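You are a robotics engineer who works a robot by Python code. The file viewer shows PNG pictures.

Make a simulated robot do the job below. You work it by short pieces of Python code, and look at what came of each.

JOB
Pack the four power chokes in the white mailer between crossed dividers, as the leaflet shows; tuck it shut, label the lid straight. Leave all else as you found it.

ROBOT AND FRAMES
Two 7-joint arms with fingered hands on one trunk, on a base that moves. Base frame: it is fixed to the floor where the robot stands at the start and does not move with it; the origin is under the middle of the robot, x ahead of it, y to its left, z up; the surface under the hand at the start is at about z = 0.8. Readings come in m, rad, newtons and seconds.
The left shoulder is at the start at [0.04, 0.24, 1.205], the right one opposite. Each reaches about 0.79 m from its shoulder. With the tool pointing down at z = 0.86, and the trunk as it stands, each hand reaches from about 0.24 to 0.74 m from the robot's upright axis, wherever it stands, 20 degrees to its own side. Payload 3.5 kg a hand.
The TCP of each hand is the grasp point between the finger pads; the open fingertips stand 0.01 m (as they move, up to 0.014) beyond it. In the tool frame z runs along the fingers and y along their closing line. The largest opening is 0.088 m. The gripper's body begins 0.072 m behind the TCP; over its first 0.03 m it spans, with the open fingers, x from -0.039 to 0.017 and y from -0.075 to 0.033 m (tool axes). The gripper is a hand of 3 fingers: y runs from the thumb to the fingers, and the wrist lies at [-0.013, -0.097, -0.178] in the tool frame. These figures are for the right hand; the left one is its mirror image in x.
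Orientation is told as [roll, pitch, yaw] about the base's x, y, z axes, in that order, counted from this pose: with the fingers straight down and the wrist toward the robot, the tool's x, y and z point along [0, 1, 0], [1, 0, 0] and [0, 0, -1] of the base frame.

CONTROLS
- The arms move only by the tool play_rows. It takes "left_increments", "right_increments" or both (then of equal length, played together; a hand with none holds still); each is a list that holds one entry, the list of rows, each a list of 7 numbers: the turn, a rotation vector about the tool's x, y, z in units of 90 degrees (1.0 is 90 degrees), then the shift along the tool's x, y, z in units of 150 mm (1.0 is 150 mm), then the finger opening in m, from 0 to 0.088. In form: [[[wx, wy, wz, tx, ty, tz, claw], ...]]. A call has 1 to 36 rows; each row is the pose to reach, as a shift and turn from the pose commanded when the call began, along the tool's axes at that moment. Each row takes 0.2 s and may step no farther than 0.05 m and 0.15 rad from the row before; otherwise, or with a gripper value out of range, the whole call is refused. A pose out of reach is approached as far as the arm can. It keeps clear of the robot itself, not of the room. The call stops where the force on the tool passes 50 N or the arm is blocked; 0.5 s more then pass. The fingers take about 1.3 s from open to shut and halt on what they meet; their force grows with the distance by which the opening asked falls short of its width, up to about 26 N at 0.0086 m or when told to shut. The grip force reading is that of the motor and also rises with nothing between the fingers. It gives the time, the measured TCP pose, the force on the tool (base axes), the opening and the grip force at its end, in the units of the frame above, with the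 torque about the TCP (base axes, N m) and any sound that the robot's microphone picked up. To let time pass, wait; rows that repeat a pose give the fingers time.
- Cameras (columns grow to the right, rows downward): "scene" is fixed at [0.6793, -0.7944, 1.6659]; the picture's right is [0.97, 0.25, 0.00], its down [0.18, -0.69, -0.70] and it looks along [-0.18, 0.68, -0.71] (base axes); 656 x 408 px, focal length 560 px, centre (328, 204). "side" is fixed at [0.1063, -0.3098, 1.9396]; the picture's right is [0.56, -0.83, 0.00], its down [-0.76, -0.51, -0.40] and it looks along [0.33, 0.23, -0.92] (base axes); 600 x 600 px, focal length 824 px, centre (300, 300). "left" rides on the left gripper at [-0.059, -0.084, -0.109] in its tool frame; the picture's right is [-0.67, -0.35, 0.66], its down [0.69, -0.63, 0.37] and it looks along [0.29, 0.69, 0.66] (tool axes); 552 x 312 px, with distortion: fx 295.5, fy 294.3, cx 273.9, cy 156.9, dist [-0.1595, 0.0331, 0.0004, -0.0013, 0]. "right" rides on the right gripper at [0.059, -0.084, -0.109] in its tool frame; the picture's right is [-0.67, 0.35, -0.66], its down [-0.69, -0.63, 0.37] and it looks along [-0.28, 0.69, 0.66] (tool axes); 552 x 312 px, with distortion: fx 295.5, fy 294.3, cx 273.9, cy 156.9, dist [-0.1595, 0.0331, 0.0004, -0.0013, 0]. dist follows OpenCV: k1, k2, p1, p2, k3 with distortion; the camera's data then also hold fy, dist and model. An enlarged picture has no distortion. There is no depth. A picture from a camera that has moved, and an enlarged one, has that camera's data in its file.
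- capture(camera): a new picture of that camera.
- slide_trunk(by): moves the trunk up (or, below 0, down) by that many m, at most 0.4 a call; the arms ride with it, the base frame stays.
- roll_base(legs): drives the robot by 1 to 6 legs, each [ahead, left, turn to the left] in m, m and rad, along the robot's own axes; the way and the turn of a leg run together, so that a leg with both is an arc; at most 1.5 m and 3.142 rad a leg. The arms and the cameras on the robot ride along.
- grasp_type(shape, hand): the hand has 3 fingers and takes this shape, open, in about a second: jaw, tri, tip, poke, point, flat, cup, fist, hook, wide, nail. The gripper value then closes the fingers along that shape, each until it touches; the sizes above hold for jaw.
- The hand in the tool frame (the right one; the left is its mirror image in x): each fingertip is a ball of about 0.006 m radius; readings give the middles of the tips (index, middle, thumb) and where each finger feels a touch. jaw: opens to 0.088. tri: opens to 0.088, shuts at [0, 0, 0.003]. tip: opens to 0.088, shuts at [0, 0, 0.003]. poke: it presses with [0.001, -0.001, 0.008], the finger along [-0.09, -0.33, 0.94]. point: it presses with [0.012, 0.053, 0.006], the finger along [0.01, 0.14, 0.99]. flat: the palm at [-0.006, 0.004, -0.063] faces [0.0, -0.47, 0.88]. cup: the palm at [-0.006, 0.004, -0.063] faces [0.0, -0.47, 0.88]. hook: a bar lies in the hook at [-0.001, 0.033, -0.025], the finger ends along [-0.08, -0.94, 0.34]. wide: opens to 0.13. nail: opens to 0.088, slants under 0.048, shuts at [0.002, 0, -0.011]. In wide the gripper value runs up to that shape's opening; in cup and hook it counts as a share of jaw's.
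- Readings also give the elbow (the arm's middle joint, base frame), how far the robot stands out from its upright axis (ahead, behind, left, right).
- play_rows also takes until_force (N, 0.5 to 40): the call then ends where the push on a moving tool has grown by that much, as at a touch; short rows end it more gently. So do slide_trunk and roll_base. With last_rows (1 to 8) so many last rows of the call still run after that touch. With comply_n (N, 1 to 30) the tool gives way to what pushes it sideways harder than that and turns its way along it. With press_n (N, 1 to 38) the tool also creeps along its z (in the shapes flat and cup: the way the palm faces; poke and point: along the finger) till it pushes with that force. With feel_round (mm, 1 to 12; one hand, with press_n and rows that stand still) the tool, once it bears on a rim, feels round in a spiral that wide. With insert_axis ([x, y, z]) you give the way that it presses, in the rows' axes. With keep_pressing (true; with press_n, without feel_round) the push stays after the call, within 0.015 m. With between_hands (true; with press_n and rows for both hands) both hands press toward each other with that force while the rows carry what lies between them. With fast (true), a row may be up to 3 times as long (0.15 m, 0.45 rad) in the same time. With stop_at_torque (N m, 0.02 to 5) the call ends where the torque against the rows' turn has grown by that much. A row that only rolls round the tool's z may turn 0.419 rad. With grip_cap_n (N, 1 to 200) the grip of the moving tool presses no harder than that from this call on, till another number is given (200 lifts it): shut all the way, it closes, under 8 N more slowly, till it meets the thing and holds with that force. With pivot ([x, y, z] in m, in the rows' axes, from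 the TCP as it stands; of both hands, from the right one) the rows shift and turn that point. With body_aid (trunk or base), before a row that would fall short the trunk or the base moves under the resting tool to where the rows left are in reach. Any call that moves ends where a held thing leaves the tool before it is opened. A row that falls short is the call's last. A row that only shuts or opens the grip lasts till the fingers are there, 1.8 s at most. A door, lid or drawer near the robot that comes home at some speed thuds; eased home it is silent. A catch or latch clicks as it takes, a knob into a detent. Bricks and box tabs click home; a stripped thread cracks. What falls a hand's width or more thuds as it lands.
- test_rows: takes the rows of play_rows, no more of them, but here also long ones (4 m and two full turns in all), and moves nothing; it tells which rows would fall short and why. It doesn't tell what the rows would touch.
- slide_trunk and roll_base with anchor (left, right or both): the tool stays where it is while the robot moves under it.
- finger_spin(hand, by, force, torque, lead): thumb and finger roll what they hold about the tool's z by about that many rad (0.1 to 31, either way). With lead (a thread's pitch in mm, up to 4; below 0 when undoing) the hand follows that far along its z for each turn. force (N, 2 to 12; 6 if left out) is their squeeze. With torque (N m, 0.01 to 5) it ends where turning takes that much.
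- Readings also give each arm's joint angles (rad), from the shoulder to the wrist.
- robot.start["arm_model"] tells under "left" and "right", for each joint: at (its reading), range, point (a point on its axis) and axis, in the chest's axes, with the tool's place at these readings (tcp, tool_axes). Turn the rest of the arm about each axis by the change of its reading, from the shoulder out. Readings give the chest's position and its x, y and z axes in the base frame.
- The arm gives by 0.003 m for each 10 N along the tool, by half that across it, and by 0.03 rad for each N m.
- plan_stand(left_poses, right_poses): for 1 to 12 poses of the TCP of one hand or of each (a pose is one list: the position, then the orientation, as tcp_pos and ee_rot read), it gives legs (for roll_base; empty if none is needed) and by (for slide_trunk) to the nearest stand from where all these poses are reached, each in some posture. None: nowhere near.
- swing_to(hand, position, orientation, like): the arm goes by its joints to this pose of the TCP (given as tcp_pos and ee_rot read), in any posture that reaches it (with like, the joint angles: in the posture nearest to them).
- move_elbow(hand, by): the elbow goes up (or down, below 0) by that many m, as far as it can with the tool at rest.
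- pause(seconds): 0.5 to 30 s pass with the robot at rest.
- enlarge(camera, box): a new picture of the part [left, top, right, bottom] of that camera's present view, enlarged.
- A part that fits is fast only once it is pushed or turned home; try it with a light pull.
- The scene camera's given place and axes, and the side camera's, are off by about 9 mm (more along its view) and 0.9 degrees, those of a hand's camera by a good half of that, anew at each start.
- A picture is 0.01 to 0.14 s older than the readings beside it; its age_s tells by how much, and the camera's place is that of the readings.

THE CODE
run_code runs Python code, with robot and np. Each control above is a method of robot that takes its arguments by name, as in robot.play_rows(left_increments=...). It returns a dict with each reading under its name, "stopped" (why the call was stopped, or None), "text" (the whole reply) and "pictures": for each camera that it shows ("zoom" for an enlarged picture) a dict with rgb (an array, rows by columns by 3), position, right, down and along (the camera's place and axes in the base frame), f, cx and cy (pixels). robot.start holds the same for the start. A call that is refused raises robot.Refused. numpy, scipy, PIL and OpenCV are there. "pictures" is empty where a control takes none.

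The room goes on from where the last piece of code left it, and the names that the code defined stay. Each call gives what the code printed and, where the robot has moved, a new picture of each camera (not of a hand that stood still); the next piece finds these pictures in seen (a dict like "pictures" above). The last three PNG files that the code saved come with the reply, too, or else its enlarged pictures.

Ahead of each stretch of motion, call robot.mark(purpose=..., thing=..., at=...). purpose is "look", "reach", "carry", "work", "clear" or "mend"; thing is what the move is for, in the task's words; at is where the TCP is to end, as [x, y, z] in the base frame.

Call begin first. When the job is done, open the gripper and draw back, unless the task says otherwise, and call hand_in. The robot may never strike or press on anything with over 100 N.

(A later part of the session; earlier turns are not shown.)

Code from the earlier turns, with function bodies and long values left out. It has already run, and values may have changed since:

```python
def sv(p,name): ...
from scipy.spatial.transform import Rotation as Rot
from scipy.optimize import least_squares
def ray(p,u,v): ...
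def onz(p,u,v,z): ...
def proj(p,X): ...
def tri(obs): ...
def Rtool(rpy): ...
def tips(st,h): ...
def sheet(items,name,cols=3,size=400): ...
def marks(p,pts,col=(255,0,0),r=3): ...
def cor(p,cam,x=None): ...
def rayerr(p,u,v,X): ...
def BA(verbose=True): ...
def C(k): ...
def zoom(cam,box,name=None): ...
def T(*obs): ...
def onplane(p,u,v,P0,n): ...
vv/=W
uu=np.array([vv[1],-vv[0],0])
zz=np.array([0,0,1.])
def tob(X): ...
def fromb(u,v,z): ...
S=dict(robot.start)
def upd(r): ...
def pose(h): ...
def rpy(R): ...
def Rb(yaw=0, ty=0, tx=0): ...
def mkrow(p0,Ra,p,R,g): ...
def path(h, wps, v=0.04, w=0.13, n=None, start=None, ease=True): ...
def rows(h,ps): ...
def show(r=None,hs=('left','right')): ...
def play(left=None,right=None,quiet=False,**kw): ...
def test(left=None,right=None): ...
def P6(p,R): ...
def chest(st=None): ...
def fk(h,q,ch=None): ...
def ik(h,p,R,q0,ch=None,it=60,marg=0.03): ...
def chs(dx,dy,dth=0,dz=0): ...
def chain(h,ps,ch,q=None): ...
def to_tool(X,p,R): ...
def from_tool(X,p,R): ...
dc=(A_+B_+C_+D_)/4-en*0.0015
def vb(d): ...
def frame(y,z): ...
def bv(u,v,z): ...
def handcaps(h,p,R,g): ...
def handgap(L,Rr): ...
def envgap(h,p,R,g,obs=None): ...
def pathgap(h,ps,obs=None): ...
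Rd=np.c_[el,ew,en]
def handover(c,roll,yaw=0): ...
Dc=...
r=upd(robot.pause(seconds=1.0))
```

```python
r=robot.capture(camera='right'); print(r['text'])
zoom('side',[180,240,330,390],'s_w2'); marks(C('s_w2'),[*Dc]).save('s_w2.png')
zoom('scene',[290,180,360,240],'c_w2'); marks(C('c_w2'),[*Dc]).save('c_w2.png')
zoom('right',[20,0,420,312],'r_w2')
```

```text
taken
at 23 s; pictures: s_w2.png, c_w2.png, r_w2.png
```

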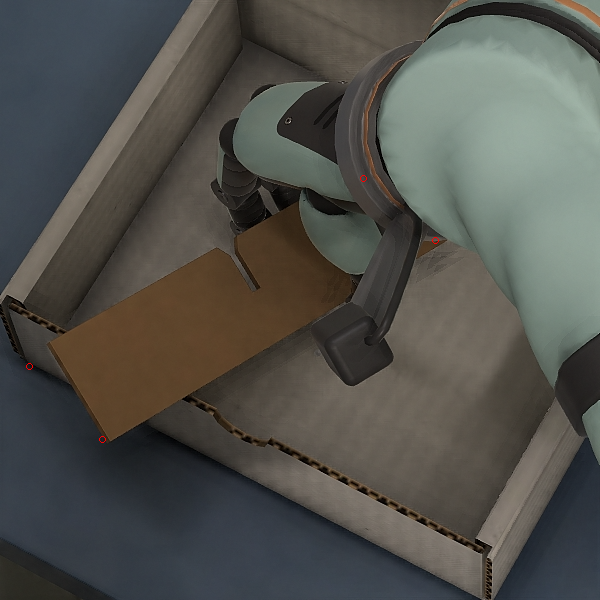

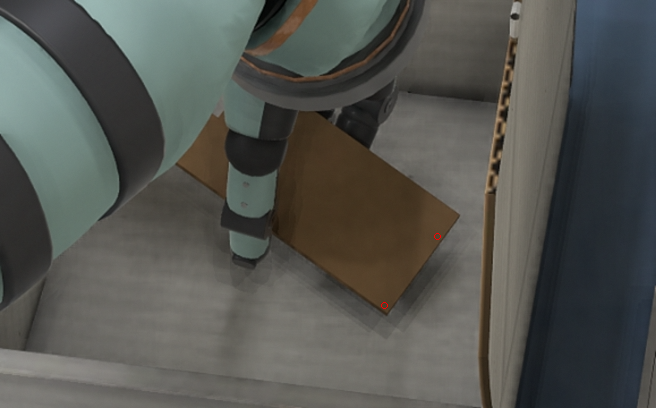

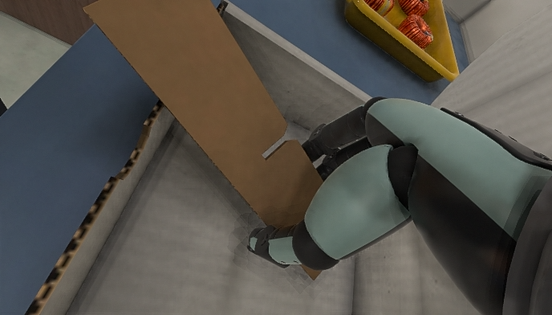

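```python
def fitplate(obs,c0,Rd0):
    def res(x):
        R=Rot.from_rotvec(x[3:]).as_matrix()@Rd0; out=[]
        for loc,k,u,v in obs:
            e,L=rayerr(C(k),u,v,c0+x[:3]+R@np.array(loc)); out+=list(e*L*1000)
        return np.array(out)
    s=least_squares(res,np.zeros(6),x_scale=0.01); print('fit mm',np.abs(s.fun).max().round(2),s.fun.round(1))
    return c0+s.x[:3],Rot.from_rotvec(s.x[3:]).as_matrix()@Rd0
hl,hw,ht=0.0807,0.0203,0.0015
LA,LB,LC,LD,LS=(hl,hw,ht),(hl,-hw,ht),(-hl,-hw,ht),(-hl,hw,ht),(0,0,ht)
dc2,Rd2=fitplate([(LB,'s_w2',447,240),(LB,'c_w2',387,311),(LA,'c_w2',459,213),(LC,'s_w2',111,440),(LD,'s_w2',52,343),(LB,'r_w2',316,279),(LS,'s_w2',255,288),(LS,'r_w2',264,156),(LC,'r_w2',84,8)],dc,Rd)
print(tob(dc2),[vb(Rd2[:,i]) for i in range(3)])
p,R=pose('right'); print('axes in tool',(R.T@Rd2).T)
print('tips in plate',(tips(S,'right')-dc2)@Rd2)
for l in (0.03,0.044): print(to_tool([dc2+Rd2@[l,hw,0],dc2+Rd2@[l,-hw,0]],p,R))
print(tob([dc2+Rd2@np.array(l) for l in(LA,LB,LC,LD)]))
```

```text
fit mm 1.3 [-0.3  0.1 -0.   0.2  0.1 -0.2  0.7  0.7 -1.  -0.1 -0.3  0.2  0.1  0.5  1.3  0.2  0.2 -0.1]
[0.0493 0.0237 0.8479] [array([ 0.877 , -0.3212, -0.3572]), array([0.4307, 0.8551, 0.2887]), array([ 0.2127, -0.4071,  0.8883])]
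axes in tool [[-0.9702 -0.0019  0.2423]
 [-0.1117  0.8909 -0.4402]
 [-0.215  -0.4541 -0.8646]]
tips in plate [[ 0.0279  0.0122 -0.0238]
 [ 0.0424  0.0007 -0.0135]
 [ 0.0327 -0.0259 -0.0021]]
[[-0.0026  0.0153 -0.0205]
 [ 0.0019 -0.0208 -0.0026]]
[[-0.0162  0.0153 -0.0171]
 [-0.0117 -0.0209  0.0008]]
[[ 0.1292  0.0146  0.8263]
 [ 0.1117 -0.0202  0.8146]
 [-0.0299  0.0317  0.8722]
 [-0.0124  0.0664  0.8839]]
at 23 s; pictures: none, as the robot has not moved
```

```python
r=upd(robot.pause(seconds=0.6)); show(r,['right']); print(S['right_fingertips'])
zoom('right',[20,0,420,312],'r_w2')
```

```text
stopped: None t 23.2
right box [0.0742 0.0156 0.8255] pos [0.4562 0.0055 0.8255] rpy [ 7.2  8.4 78.6] F [0.0, 0.9, -0.1] w 0.0104 gf 0.0
  | left_mean force: [0.16, 0.06, 0.25]
  | right_mean force: [0.08, -0.22, 0.42]
[[0.0047, 0.0123, 0.0025], [-0.0081, 0.0017, 0.0036], [-0.0004, -0.0163, 0.0027]]
at 23 s; pictures: scene, right, side, r_w2.png
```

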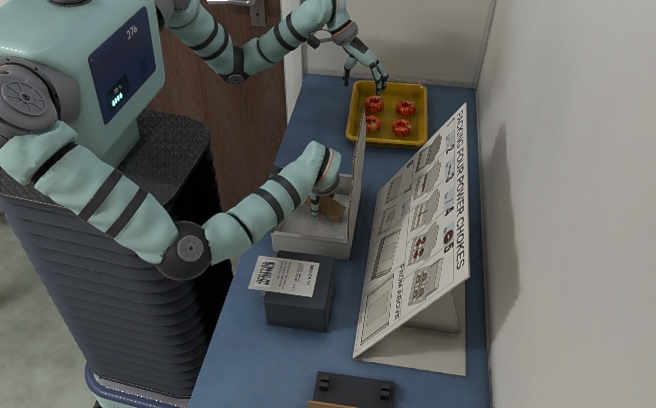

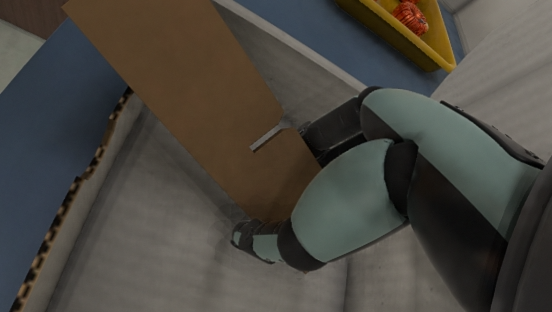

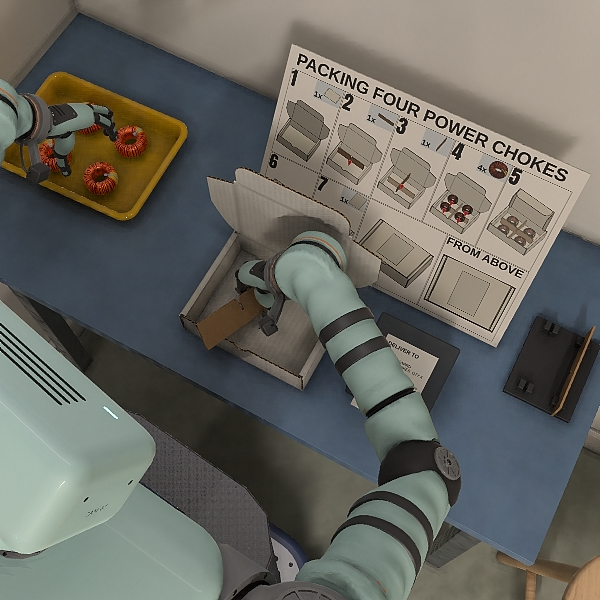

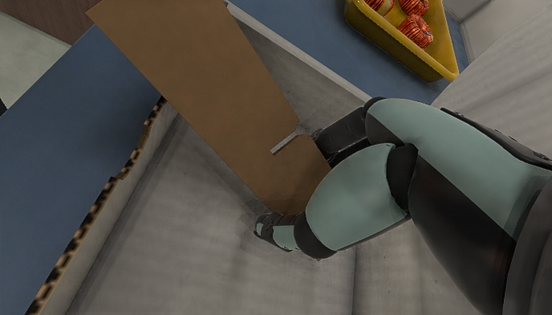

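```python
zoom('side',[180,250,310,380],'s_w2')
zoom('scene',[290,180,360,240],'c_w2')
zoom('right',[180,90,360,270],'r_w3')
```

```text
at 23 s; pictures: s_w2.png, c_w2.png, r_w3.png
```

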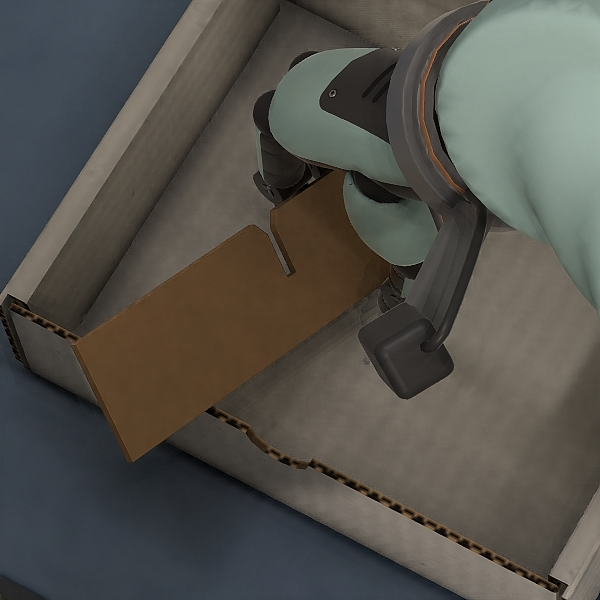

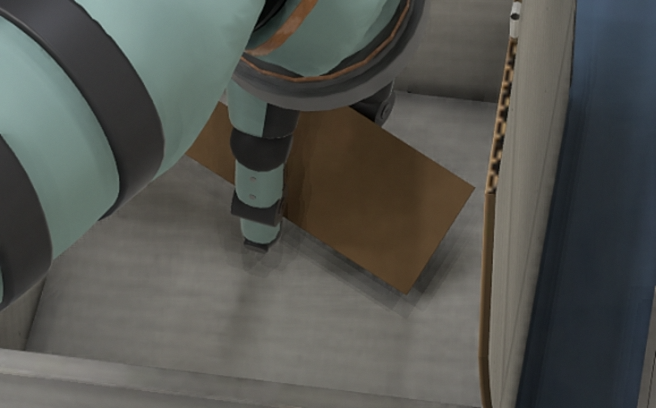

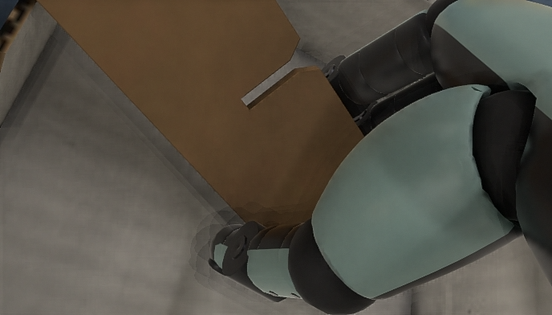

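```python
dc3,Rd3=fitplate([(LB,'c_w2',406,292),(LA,'c_w2',474,188),(LC,'s_w2',133,460),(LD,'s_w2',77,343),(LS,'s_w2',294,275),(LS,'r_w3',244,102),(LC,'r_w2',87,12)],dc2,Rd2)
print(tob(dc3),[vb(Rd3[:,i]) for i in range(3)])
p,R=pose('right'); print('axes in tool',(R.T@Rd3).T)
print('tips in plate',(tips(S,'right')-dc3)@Rd3)
for l in (0.03,0.044): print(to_tool([dc3+Rd3@[l,hw,0],dc3+Rd3@[l,-hw,0]],p,R))
print(tob([dc3+Rd3@np.array(l) for l in(LA,LB,LC,LD)]))
print(tob(tips(S,'right')))
```

```text
fit mm 1.68 [-0.7  1.1 -0.  -0.6  0.1  0.9  0.1  0.1 -0.9 -0.1  1.7  0.2  0.3  0.1]
[0.0519 0.0265 0.8512] [array([ 0.8916, -0.241 , -0.3833]), array([0.4391, 0.6672, 0.6017]), array([ 0.1108, -0.7048,  0.7008])]
axes in tool [[-0.9628  0.0819  0.2574]
 [-0.138   0.6699 -0.7295]
 [-0.2322 -0.7379 -0.6337]]
tips in plate [[ 0.0296 -0.0072 -0.0196]
 [ 0.0413 -0.0133 -0.0095]
 [ 0.0322 -0.0258  0.0025]]
[[-0.0041  0.0163 -0.0299]
 [ 0.0016 -0.0109 -0.0003]]
[[-0.0175  0.0174 -0.0263]
 [-0.0119 -0.0098  0.0034]]
[[ 0.1329  0.0196  0.8336]
 [ 0.1151 -0.0075  0.8091]
 [-0.0288  0.0314  0.871 ]
 [-0.011   0.0585  0.8954]]
[[ 0.0729  0.0284  0.8218]
 [ 0.0818  0.0144  0.8207]
 [ 0.0695 -0.0002  0.8252]]
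at 23 s; pictures: none, as the robot has not moved
```

```python
p,R=pose('right')
tg=p-R[:,2]*0.016-R[:,1]*0.002
robot.mark(purpose='mend',thing='long divider',at=[float(a) for a in tg])
pr=[(p+(tg-p)*s,R,0.007) for s in (0.15,0.4,0.65,0.85,1.0)]
r=play(right=pr); print(S['right_fingertips'])
zoom('side',[180,250,310,380],'s_w2')
zoom('scene',[290,170,370,240],'c_w2')
zoom('right',[20,0,420,312],'r_w2')
```

```text
stopped: None t 24.7
right box [0.0757 0.0146 0.8406] pos [0.4578 0.0046 0.8406] rpy [ 7.2  8.4 78.6] F [0.0, 0.4, -0.6] w 0.0074 gf 2.6
  | right_touch: [[0.0058, 0.0011, 0.002], -, [0.0009, -0.0008, 0.0023]]
  | right joints allow a turn about the tool's z of: [1.745, -1.047]
[[0.005, 0.006, 0.0011], [-0.0086, 0.0086, 0.0021], [0.0001, -0.0069, 0.0013]]
at 25 s; pictures: scene, right, side, s_w2.png, c_w2.png, r_w2.png
```

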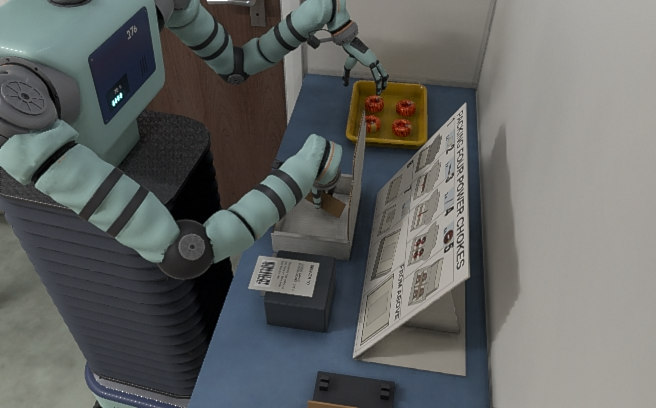

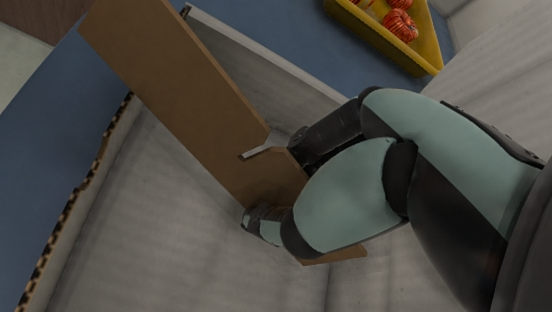

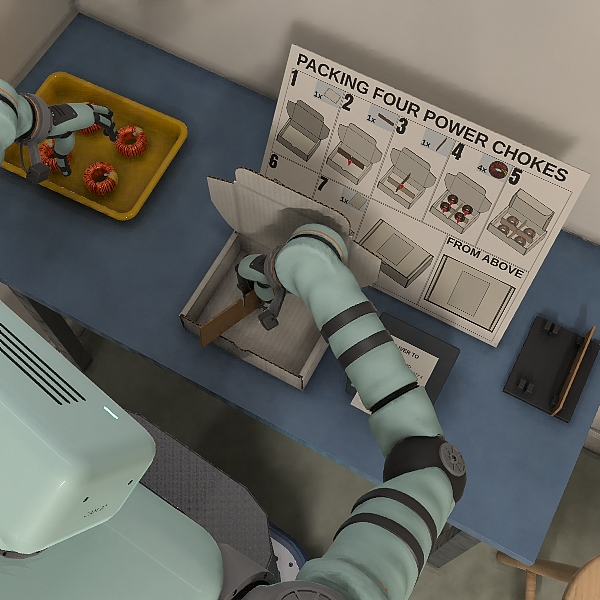

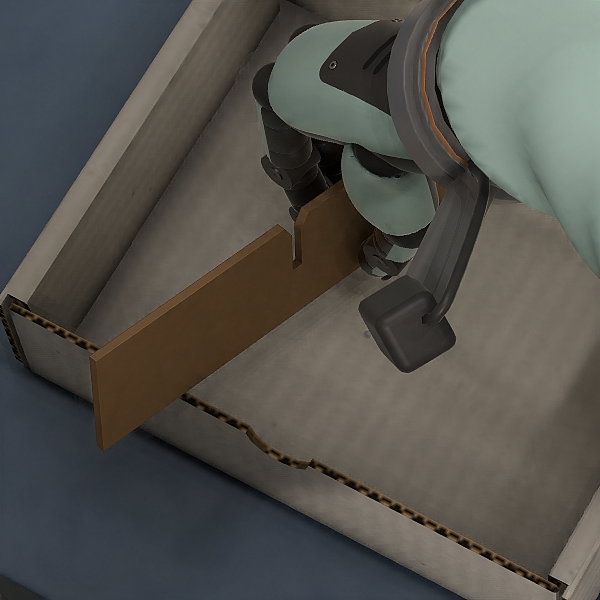

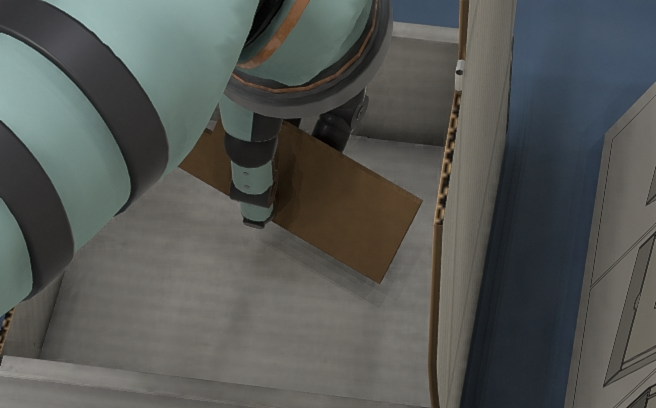

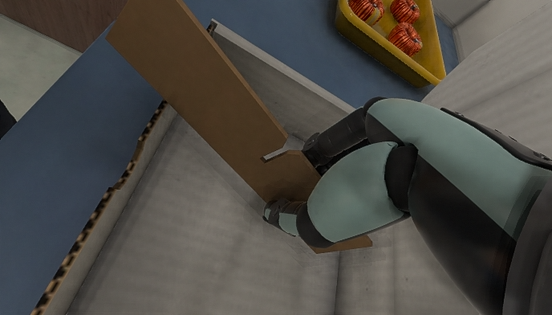

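```python
dc4,Rd4=fitplate([(LB,'c_w2',380,283),(LA,'c_w2',421,201),(LC,'s_w2',104,449),(LD,'s_w2',98,360),(LS,'s_w2',298,264),(LS,'r_w2',264,159),(LC,'r_w2',106,37),(LB,'r_w2',316,253),(LA,'r_w2',372,246)],dc3,Rd3)
print(tob(dc4),[vb(Rd4[:,i]) for i in range(3)])
p,R=pose('right'); print('axes in tool',(R.T@Rd4).T,'centre',to_tool(dc4,p,R))
print('tips in plate',(tips(S,'right')-dc4)@Rd4)
print(tob([dc4+Rd4@np.array(l) for l in(LA,LB,LC,LD)]))
zoom('right',[190,120,340,270],'r_w3'); marks(C('r_w3'),tips(S,'right')).save('r_w3.png')
```

```text
fit mm 1.01 [-0.  -0.9 -0.  -0.1 -0.3 -0.3 -0.  -0.6 -0.4 -0.2 -0.6  1.  -0.4  0.5 -0.4 -0.   0.2  0.2]
[0.0531 0.0246 0.8622] [array([ 0.9172, -0.2765, -0.2868]), array([0.3305, 0.1259, 0.9354]), array([-0.2225, -0.9527,  0.2069])]
axes in tool [[-0.9859  0.0416  0.1621]
 [-0.1586  0.0775 -0.9843]
 [-0.0536 -0.9961 -0.0698]] centre [ 0.0271 -0.0001 -0.0185]
tips in plate [[ 0.0253 -0.0153 -0.0063]
 [ 0.0389 -0.014  -0.0082]
 [ 0.0296 -0.0158  0.0068]]
[[ 0.1335  0.0034  0.8583]
 [ 0.12   -0.0017  0.8203]
 [-0.028   0.0429  0.8666]
 [-0.0146  0.048   0.9046]]
at 25 s; pictures: r_w3.png
```

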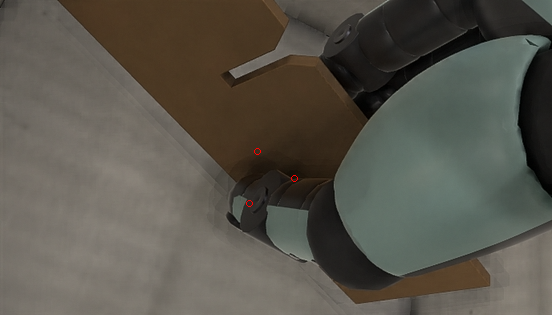

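```python
p,R=pose('right')
tg=p+Rd4[:,1]*0.007-Rd4[:,0]*0.010
robot.mark(purpose='mend',thing='long divider',at=[float(a) for a in tg])
pr=[(p,R,0.011)]+[(p+(tg-p)*s,R,0.011) for s in (0.3,0.7,1.0)]
r=play(right=pr); print(S['right_fingertips'])
zoom('side',[180,250,310,380],'s_w2')
zoom('scene',[290,170,370,240],'c_w2')
zoom('right',[20,0,420,312],'r_w2')
```

```text
stopped: None t 26.0
right box [0.0705 0.0185 0.8503] pos [0.4522 0.008  0.8503] rpy [ 7.2  8.4 78.6] F [0.2, 0.1, -0.2] w 0.0093 gf 0.0
  | right joints allow a turn about the tool's z of: [1.745, -1.222]
[[0.0055, 0.0107, 0.0036], [-0.0088, 0.0111, 0.0027], [0.0005, -0.0121, 0.0018]]
at 26 s; pictures: scene, right, side, s_w2.png, c_w2.png, r_w2.png
```

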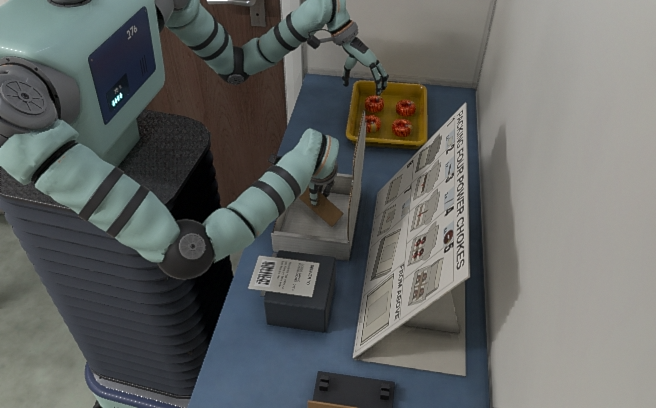

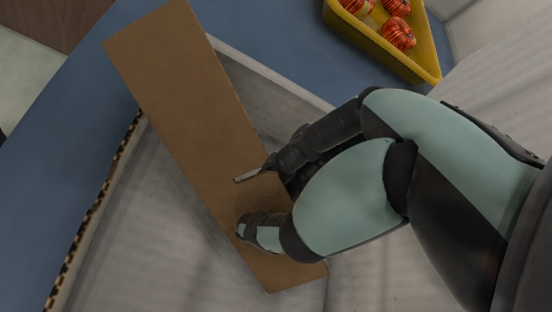

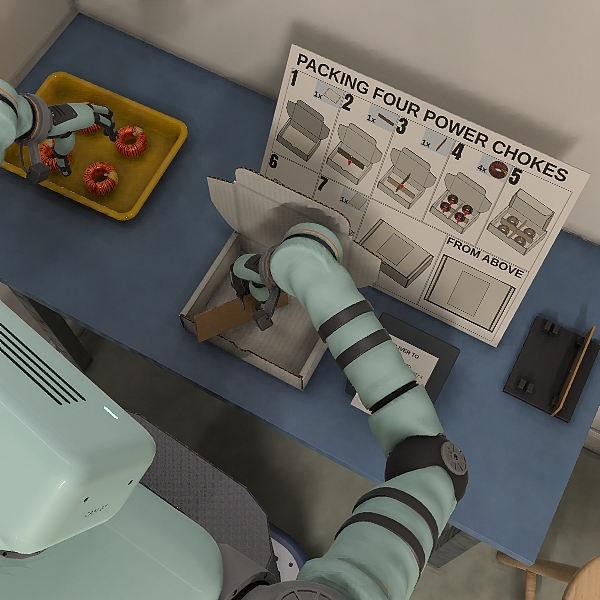

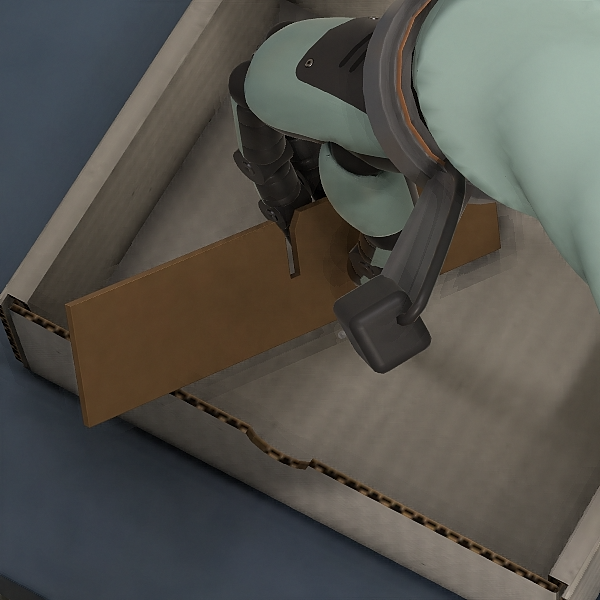

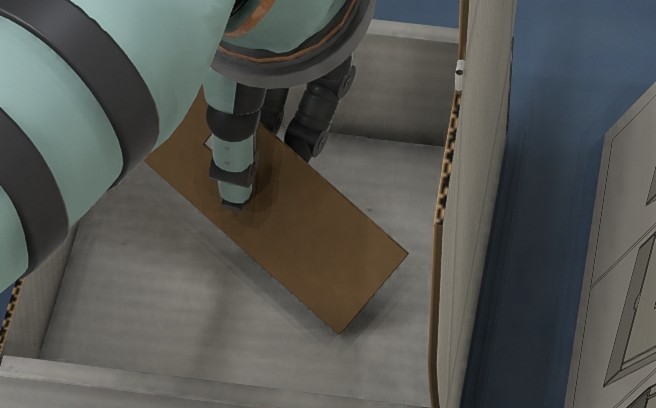

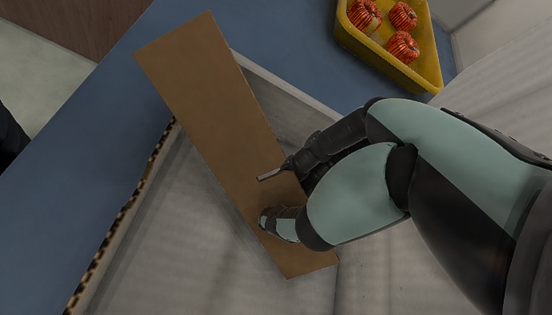

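```python
dc5,Rd5=fitplate([(LB,'c_w2',340,333),(LA,'c_w2',408,254),(LC,'s_w2',88,427),(LD,'s_w2',71,307),(LS,'s_w2',296,275),(LB,'s_w2',500,247),(LS,'r_w2',259,179),(LC,'r_w2',132,54),(LD,'r_w2',209,11),(LB,'r_w2',289,279),(LA,'r_w2',339,263)],dc4,Rd4)
print(tob(dc5),[vb(Rd5[:,i]) for i in range(3)])
p,R=pose('right'); print('axes in tool',(R.T@Rd5).T,'centre',to_tool(dc5,p,R))
print('tips in plate',(tips(S,'right')-dc5)@Rd5)
print(tob([dc5+Rd5@np.array(l) for l in(LA,LB,LC,LD)]))
```

```text
fit mm 1.86 [-0.4  0.3 -0.5 -0.6  0.1  0.7  0.1  0.4 -0.4  0.5 -0.5  0.3  0.4  0.9  0.9  0.6  1.1  0.2 -1.1 -0.2  1.9 -0.3]
[0.0521 0.0253 0.8517] [array([ 0.8241, -0.4061, -0.3948]), array([0.5452, 0.3799, 0.7473]), array([-0.1535, -0.8311,  0.5345])]
axes in tool [[-0.9506 -0.092   0.2964]
 [-0.3076  0.4068 -0.8602]
 [-0.0415 -0.9089 -0.415 ]] centre [0.0196 0.001  0.0009]
tips in plate [[ 0.0133  0.006  -0.0093]
 [ 0.0266  0.0113 -0.0087]
 [ 0.0196 -0.0002  0.0123]]
[[ 0.1294 -0.001   0.8358]
 [ 0.1073 -0.0164  0.8055]
 [-0.0257  0.0491  0.8692]
 [-0.0036  0.0645  0.8995]]
at 26 s; pictures: none, as the robot has not moved
```

```python
p,R=pose('right')
r=play(right=[(p,R,0.0)]*4,grip_cap_n=5); print(S['right_fingertips'])
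zoom('side',[180,250,310,380],'s_w2')
zoom('scene',[290,170,370,240],'c_w2')
zoom('right',[20,0,420,312],'r_w2')
```

```text
stopped: None t 27.6
right box [0.0705 0.0186 0.8506] pos [0.4522 0.0081 0.8506] rpy [ 7.2  8.4 78.6] F [0.1, -0.3, 1.3] w 0.0 gf 4.7
  | left_mean force: [-0.13, -0.27, 0.1]
  | right_mean force: [-0.04, 0.1, 0.34]
  | right_touch: [[0.0053, 0.0013, 0.002], [-0.0102, 0.0001, 0.002], [0.0006, -0.0032, 0.0023]]
  | right joints allow a turn about the tool's z of: [1.745, -1.222]
[[0.0052, 0.005, 0.0031], [-0.0104, 0.0056, 0.0024], [-0.0003, -0.0067, 0.0029]]
at 28 s; pictures: scene, right, side, s_w2.png, c_w2.png, r_w2.png
```

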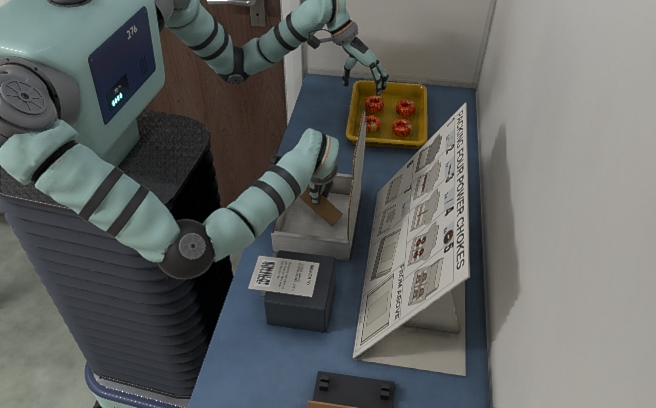

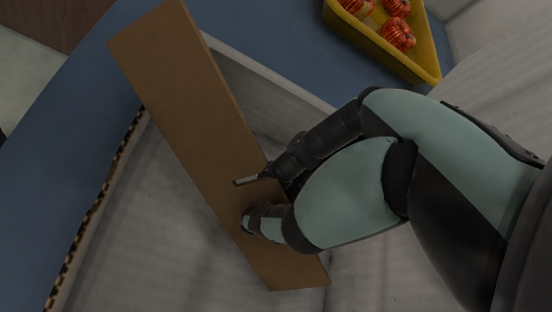

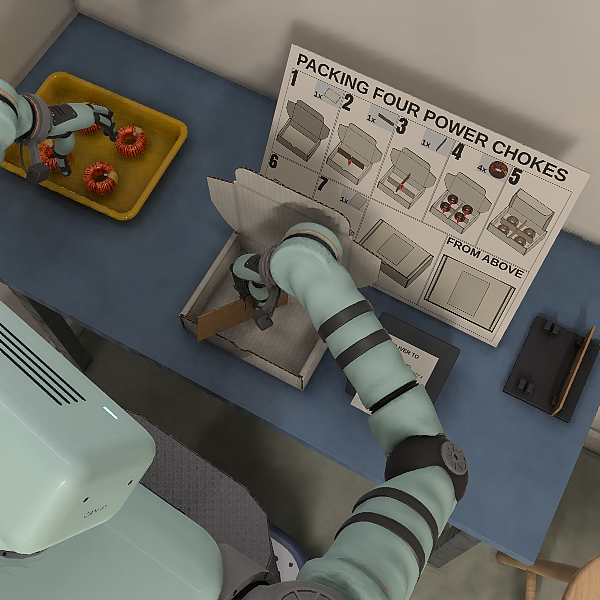

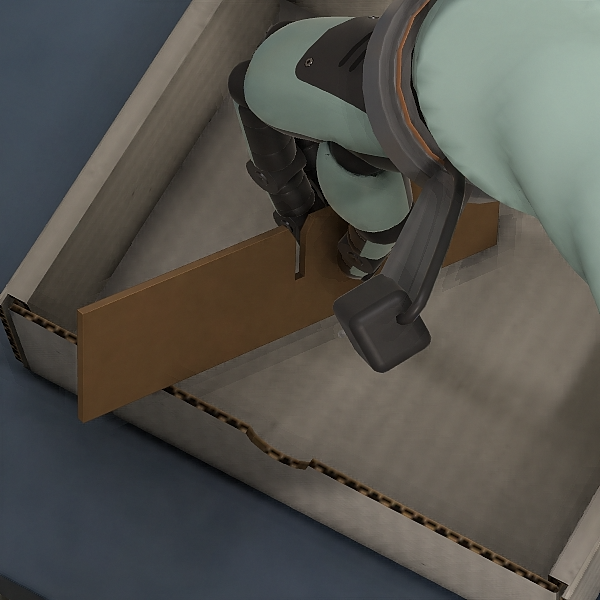

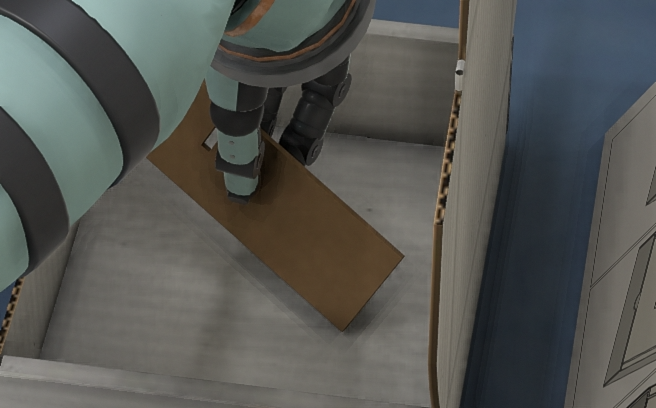

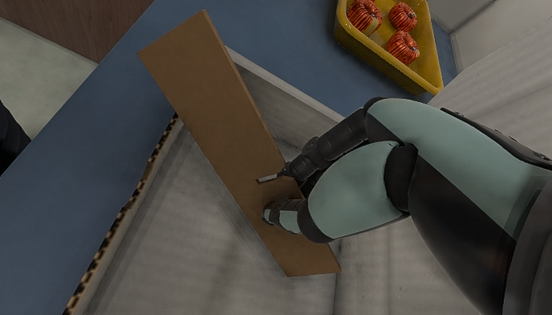

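```python
dc6,Rd6=fitplate([(LB,'c_w2',343,331),(LA,'c_w2',402,260),(LC,'s_w2',84,421),(LD,'s_w2',84,313),(LS,'s_w2',301,279),(LB,'s_w2',497,244),(LS,'r_w2',259,182),(LC,'r_w2',137,51),(LD,'r_w2',201,10),(LB,'r_w2',289,276),(LA,'r_w2',340,272)],dc5,Rd5)
p,R=pose('right'); print('axes in tool',(R.T@Rd6).T,'centre',to_tool(dc6,p,R))
print('tips in plate',(tips(S,'right')-dc6)@Rd6)
IH=(to_tool(dc6,p,R),R.T@Rd6)   # in-hand pose
def tool_for(c,Rdv,IH):
    R=Rdv@IH[1].T; return c-R@IH[0],R
def plate_at(p,R,IH): return p+R@IH[0],R@IH[1]
def corners(c,Rdv,l=hl): return np.array([c+Rdv@np.array(x) for x in[(l,hw,ht),(l,-hw,ht),(-l,-hw,ht),(-l,hw,ht)]])
RdT=np.c_[-vv,zz,-uu]
pT,RT=tool_for(fromb(0.0775,0,0.8253),RdT,IH); print(tob(pT),np.degrees(rpy(RT)),envgap('right',pT,RT,0.012))
def slerp(Ra,Rb_,s): return Ra@Rot.from_rotvec(Rot.from_matrix(Ra.T@Rb_).as_rotvec()*s).as_matrix()
pr=path('right',[(p+[0,0,0.015],R,0),(fromb(0.066,0.008,0.893),slerp(R,RT,0.45),0),(pT+[0,0,0.062],RT,0)],v=0.02,w=0.11)
print(len(pr),pathgap('right',pr))
for q in pr: print(tob(corners(*plate_at(q[0],q[1],IH)))[1:3].ravel())
t=test(right=pr)
```

```text
fit mm 1.72 [-0.7  0.  -0.7 -0.7 -0.3  0.7  0.5  0.8 -0.4 -0.2 -1.1  0.2  0.1  0.7  0.8  1.3  1.7  0.3 -0.8 -0.   1.5  0.4]
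axes in tool [[-0.9494 -0.0951  0.2992]
 [-0.3118  0.1745 -0.934 ]
 [ 0.0366 -0.9801 -0.1953]] centre [ 0.0193 -0.0012 -0.0005]
tips in plate [[ 0.0139  0.0021 -0.0073]
 [ 0.0284  0.0077 -0.0083]
 [ 0.0201  0.002   0.004 ]]
[ 0.0795 -0.0184  0.831 ] [-18.4604 -10.0493  10.9226] {'front': 0.018, 'lw': 0.04, 'rw': 0.057, 'lid': 0.033, 'wings': 0.032, 'floor': 0.016, 'disp': 0.117}
16 {'front': 0.057, 'lw': 0.036, 'rw': 0.067, 'lid': 0.02, 'wings': 0.019, 'floor': 0.045, 'disp': 0.117}
[ 0.1078 -0.0144  0.816  -0.0248  0.0516  0.88  ]
[ 0.1077 -0.0147  0.8232 -0.0247  0.052   0.887 ]
[ 0.107  -0.0167  0.8301 -0.0242  0.0546  0.8914]
[ 0.1053 -0.0207  0.8374 -0.0227  0.0598  0.8938]
[ 0.1024 -0.0265  0.8448 -0.0196  0.0669  0.8941]
[ 0.0985 -0.0333  0.8513 -0.0143  0.0746  0.8924]
[ 0.094  -0.04    0.8562 -0.0072  0.0813  0.8892]
[ 0.0901 -0.0457  0.8588  0.0004  0.0858  0.8853]
[ 0.0869 -0.0511  0.8605  0.0088  0.0886  0.8815]
[ 0.0841 -0.0565  0.8621  0.0185  0.0901  0.8781]
[ 0.0819 -0.0617  0.8634  0.0289  0.0904  0.8751]
[ 0.08   -0.0665  0.8645  0.0397  0.0895  0.8725]
[ 0.0786 -0.0709  0.8654  0.0502  0.0879  0.8705]
[ 0.0775 -0.0748  0.8661  0.0601  0.0856  0.8689]
[ 0.0766 -0.0781  0.8666  0.0688  0.0831  0.8678]
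[ 0.076  -0.0807  0.867   0.076   0.0807  0.867 ]
every row is in reach
right fingertips at the last pose, as now bent (base frame): [[0.468, -0.023, 0.889], [0.47, -0.037, 0.894], [0.457, -0.03, 0.89]]
at 28 s; pictures: scene, side
```

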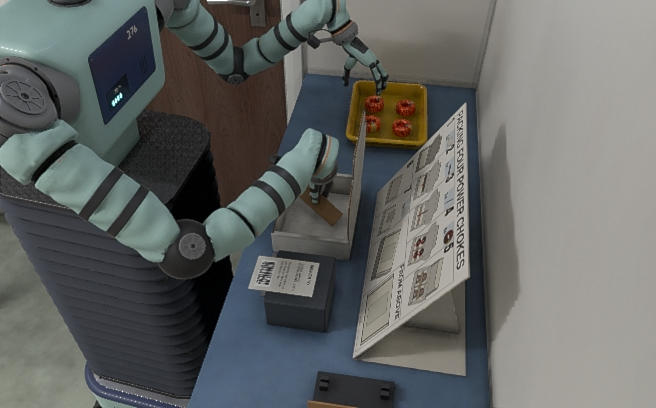

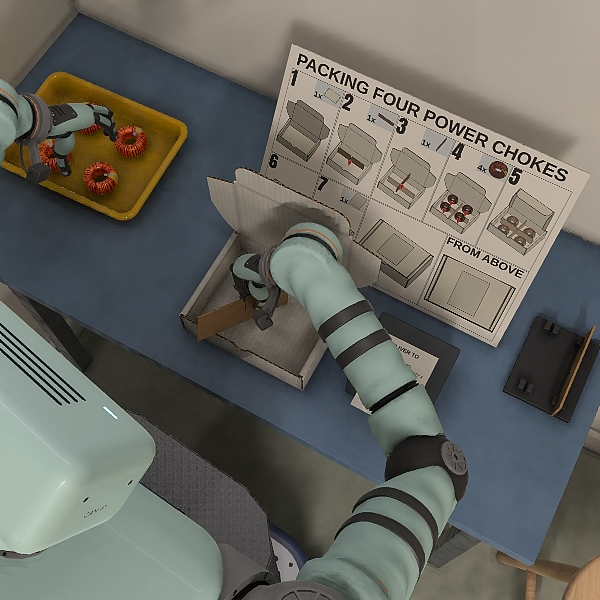

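```python
robot.mark(purpose='carry',thing='long divider',at=[float(a) for a in pT])
r=play(right=pr[:4]); print(S['right_fingertips'])
zoom('side',[180,250,310,380],'s_w2')
zoom('scene',[290,160,370,230],'c_w2')
zoom('right',[20,0,420,312],'r_w2')
cc=corners(*plate_at(*pose('right'),IH))
for k in('s_w2','c_w2','r_w2'): marks(C(k),cc).save(k+'.png')
```

```text
stopped: None t 28.8
right box [0.0666 0.0167 0.88  ] pos [0.4485 0.0059 0.88  ] rpy [ 4.2  8.3 72.2] F [0.3, 0.4, 0.6] w 0.0 gf 5.0
  | right_touch: [[0.0053, 0.0, 0.0028], [-0.0105, -0.0003, 0.0032], [0.0, -0.0027, 0.0034]]
  | right joints allow a turn about the tool's z of: [1.571, -1.571]
[[0.0054, 0.0036, 0.0024], [-0.0104, 0.0056, 0.0024], [-0.0003, -0.0067, 0.0029]]
at 29 s; pictures: scene, right, side, s_w2.png, c_w2.png, r_w2.png
```

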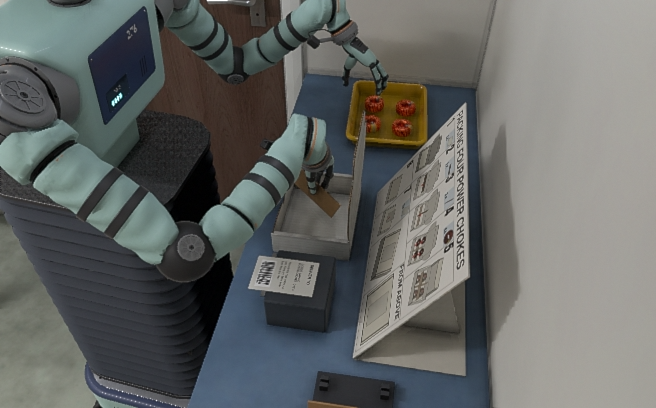

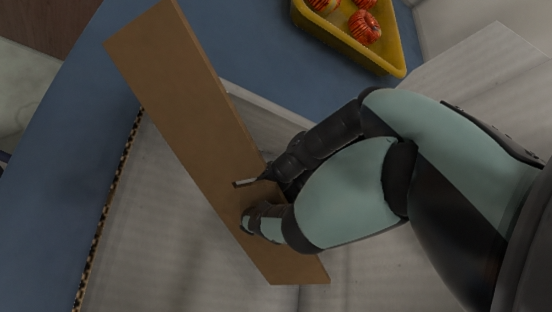

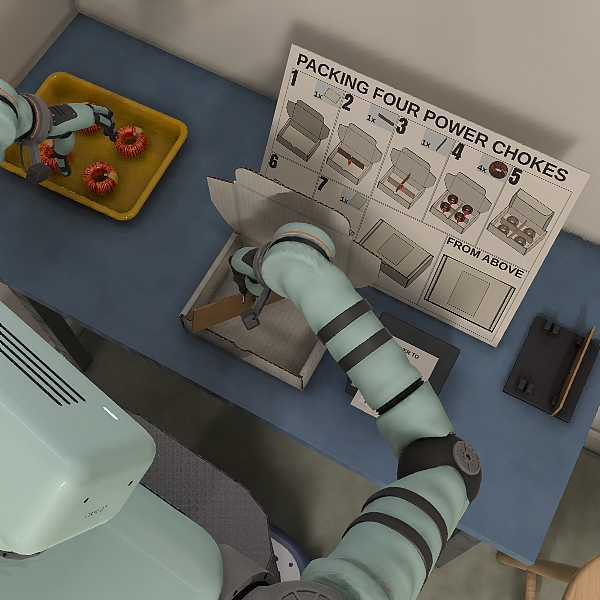

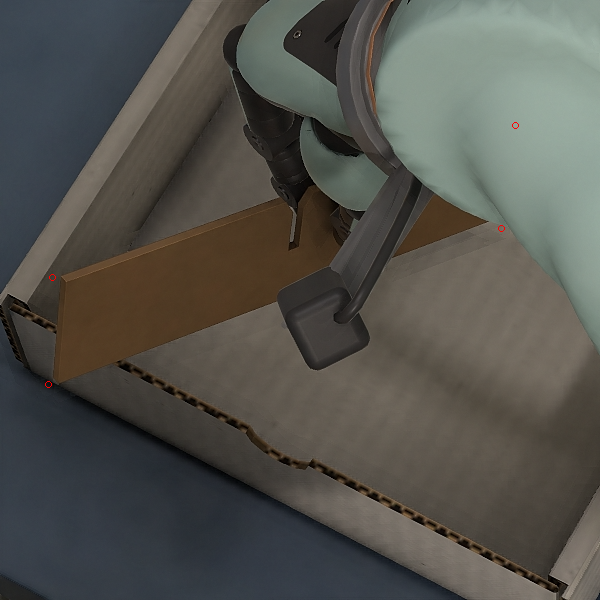

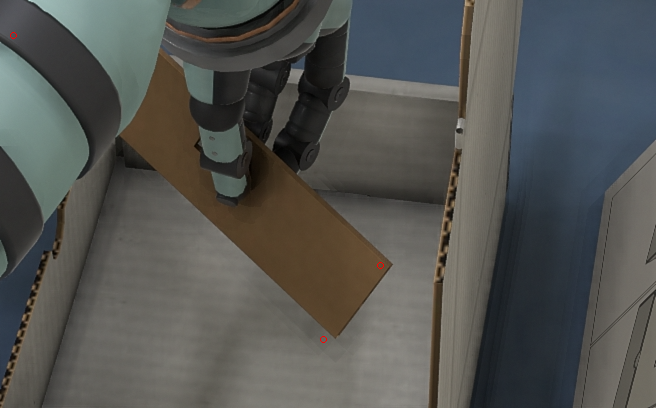

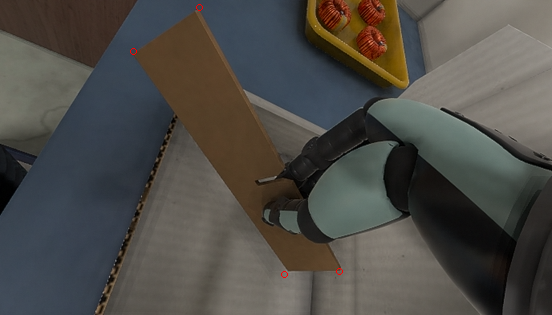

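```python
c0,Rq=plate_at(*pose('right'),IH)
dc7,Rd7=fitplate([(LB,'c_w2',337,336),(LA,'c_w2',389,267),(LC,'s_w2',58,383),(LD,'s_w2',65,279),(LS,'s_w2',294,248),(LS,'r_w2',258,183),(LC,'r_w2',134,51),(LD,'r_w2',196,12),(LB,'r_w2',287,271),(LA,'r_w2',340,270)],c0,Rq)
p,R=pose('right'); IH=(to_tool(dc7,p,R),R.T@Rd7); print(IH[0],IH[1].T)
pT,RT=tool_for(fromb(0.0775,0,0.8253),RdT,IH); print(tob(pT),np.degrees(rpy(RT)))
pr=path('right',[(fromb(0.068,0.002,0.892),slerp(R,RT,0.45),0),(pT+[0,0,0.056],RT,0)],v=0.025,w=0.135)
print(len(pr),pathgap('right',pr))
for q in pr: print(tob(corners(*plate_at(q[0],q[1],IH)))[1:3].ravel())
t=test(right=pr)
if 'every row' in t['text']:
    r=play(right=pr,grip_cap_n=3.5); print(S['right_fingertips'])
    zoom('side',[190,230,370,410],'s_w2')
    zoom('scene',[270,150,380,240],'c_w2')
    zoom('right',[20,0,420,312],'r_w2')
    cc=corners(*plate_at(*pose('right'),IH))
    for k in('s_w2','c_w2','r_w2'): marks(C(k),cc).save(k+'.png')
```

```text
fit mm 1.12 [-0.9  0.6 -0.4 -0.3 -0.3 -0.1  0.6  0.5 -0.4 -0.1 -0.2 -0.1  0.1  1.1  0.9 -0.3  0.5 -0.7  0.5  0.1]
[ 0.0173 -0.001  -0.0009] [[-0.9476 -0.0538  0.315 ]
 [-0.3192  0.111  -0.9412]
 [ 0.0157 -0.9924 -0.1224]]
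[ 0.0789 -0.0167  0.8301] [-18.7339  -6.3753   8.4839]
12 {'front': 0.058, 'lw': 0.053, 'rw': 0.065, 'lid': 0.034, 'wings': 0.033, 'floor': 0.067, 'disp': 0.118}
[ 0.1046 -0.0218  0.8383 -0.0221  0.0612  0.8942]
[ 0.1031 -0.0275  0.8428 -0.0186  0.0656  0.8935]
[ 0.1011 -0.034   0.8477 -0.0135  0.0705  0.8923]
[ 0.0986 -0.0411  0.8523 -0.0068  0.0752  0.8903]
[ 0.0955 -0.0482  0.856   0.0016  0.0794  0.8872]
[ 0.0919 -0.055   0.8585  0.0113  0.0827  0.8829]
[ 0.0884 -0.0614  0.8605  0.0225  0.0848  0.8787]
[ 0.0852 -0.067   0.8619  0.0345  0.0857  0.8746]
[ 0.0822 -0.0718  0.8626  0.0466  0.0854  0.8707]
[ 0.0797 -0.0757  0.8625  0.058   0.0842  0.867 ]
[ 0.0776 -0.0786  0.8619  0.0681  0.0825  0.8637]
[ 0.076  -0.0807  0.861   0.076   0.0807  0.861 ]
every row is in reach
right fingertips at the last pose, as now bent (base frame): [[0.469, -0.022, 0.883], [0.472, -0.036, 0.888], [0.459, -0.028, 0.884]]
stopped: None t 31.6
right box [ 0.0802 -0.0158  0.8882] pos [ 0.4651 -0.0252  0.8882] rpy [-18.3  -6.4   8.5] F [-0.3, -1.2, -0.1] w 0.0 gf 4.2
  | right_touch: [[0.0046, 0.0018, 0.0028], [-0.0086, 0.0014, 0.0029], [0.0006, -0.0017, 0.0028]]
  | right joints allow a turn about the tool's z of: [0.349, -3.142]
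[[0.0045, 0.005, 0.0039], [-0.0094, 0.0044, 0.0039], [-0.0008, -0.0072, 0.0036]]
at 32 s; pictures: scene, right, side, s_w2.png, c_w2.png, r_w2.png
```

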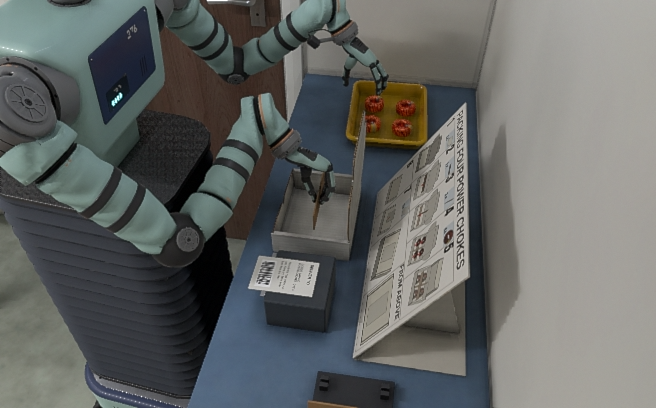

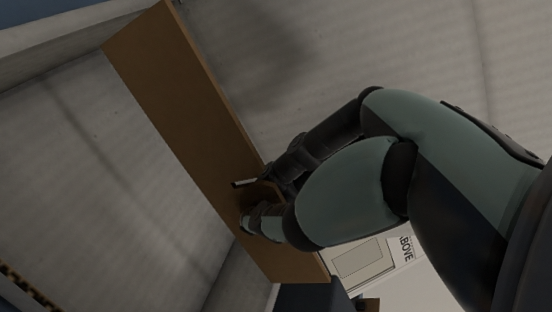

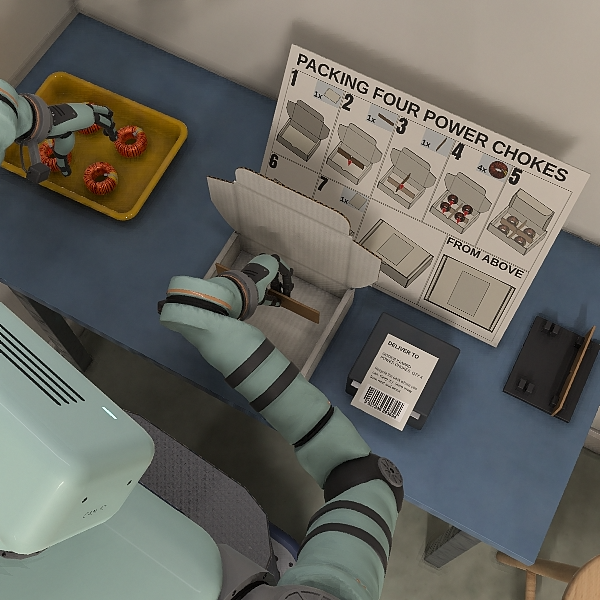

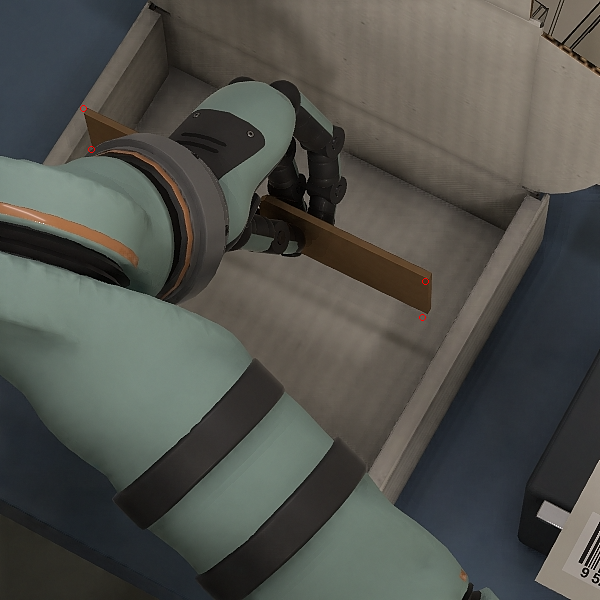

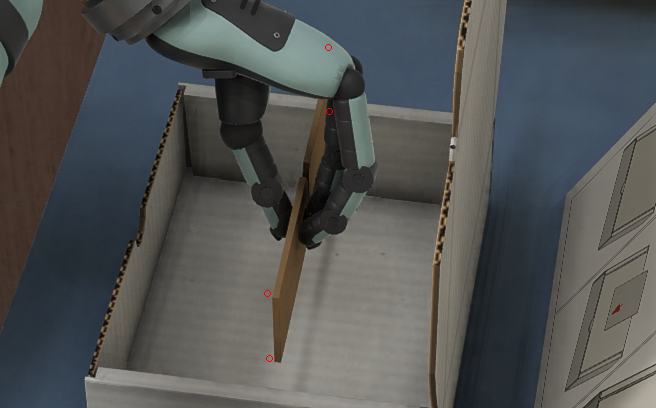

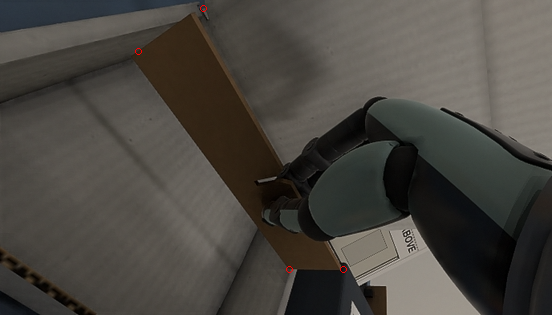

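```python
c0,Rq=plate_at(*pose('right'),IH)
dc8,Rd8=fitplate([(LB,'c_w2',275,361),(LA,'c_w2',272,297),(LA,'s_w2',429,277),(LB,'s_w2',429,313),(LD,'s_w2',85,113),(LS,'r_w2',257,183),(LC,'r_w2',133,56),(LD,'r_w2',193,14),(LB,'r_w2',292,269),(LA,'r_w2',343,268)],c0,Rq)
print(tob(dc8),[vb(Rd8[:,i]) for i in range(3)])
p,R=pose('right'); IH=(to_tool(dc8,p,R),R.T@Rd8); print(IH[0],IH[1].T)
pT,RT=tool_for(fromb(0.078,0,0.8253),RdT,IH); print(tob(pT),np.degrees(rpy(RT)))
print('tips in plate',(tips(S,'right')-dc8)@Rd8)
pr=path('right',[(pT+[0,0,0.04],RT,0),(pT+[0,0,0.006],RT,0)],v=0.016)
print(len(pr))
r=play(right=pr); print(S['right_fingertips'])
zoom('side',[190,230,370,410],'s_w2')
zoom('scene',[280,170,360,240],'c_w2')
zoom('right',[20,0,420,312],'r_w2')
cc=corners(*plate_at(*pose('right'),IH)); print(tob(cc))
for k in('s_w2','c_w2','r_w2'): marks(C(k),cc).save(k+'.png')
```

```text
fit mm 1.04 [-0.3  0.3 -0.  -0.7 -0.3  0.4 -0.3  0.5 -0.1  0.5  0.8 -0.5  0.5  1.   0.5  0.4 -0.7 -1.   0.2 -0.6]
[0.08   0.0001 0.881 ] [array([ 0.0138, -0.9997,  0.0207]), array([-0.0109,  0.0206,  0.9997]), array([-0.9998, -0.014 , -0.0106])]
[ 0.0173 -0.0002  0.0019] [[-0.9561 -0.0387  0.2903]
 [-0.2928  0.1011 -0.9508]
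 [ 0.0075 -0.9941 -0.108 ]]
[ 0.0781 -0.016   0.8322] [-17.1159  -5.8019   7.6111]
tips in plate [[ 0.0126  0.0024 -0.0054]
 [ 0.0259  0.0064 -0.005 ]
 [ 0.0181  0.003   0.0067]]
4
stopped: None t 32.7
right box [ 0.0787 -0.0161  0.8362] pos [ 0.4636 -0.0257  0.8362] rpy [-17.6  -6.4   7.8] F [-0.3, -0.3, -0.3] w 0.0 gf 3.2
  | right_touch: [[0.0046, 0.0014, 0.003], [-0.0092, 0.0017, 0.0029], [0.0, -0.002, 0.0033]]
  | right joints allow a turn about the tool's z of: [0.524, -2.967]
[[0.0045, 0.005, 0.0039], [-0.0094, 0.0044, 0.0039], [-0.0008, -0.0072, 0.0036]]
[[ 0.0772 -0.0807  0.8502]
 [ 0.0776 -0.0811  0.8096]
 [ 0.0771  0.0803  0.8081]
 [ 0.0766  0.0807  0.8487]]
at 33 s; pictures: scene, right, side, s_w2.png, c_w2.png, r_w2.png
```

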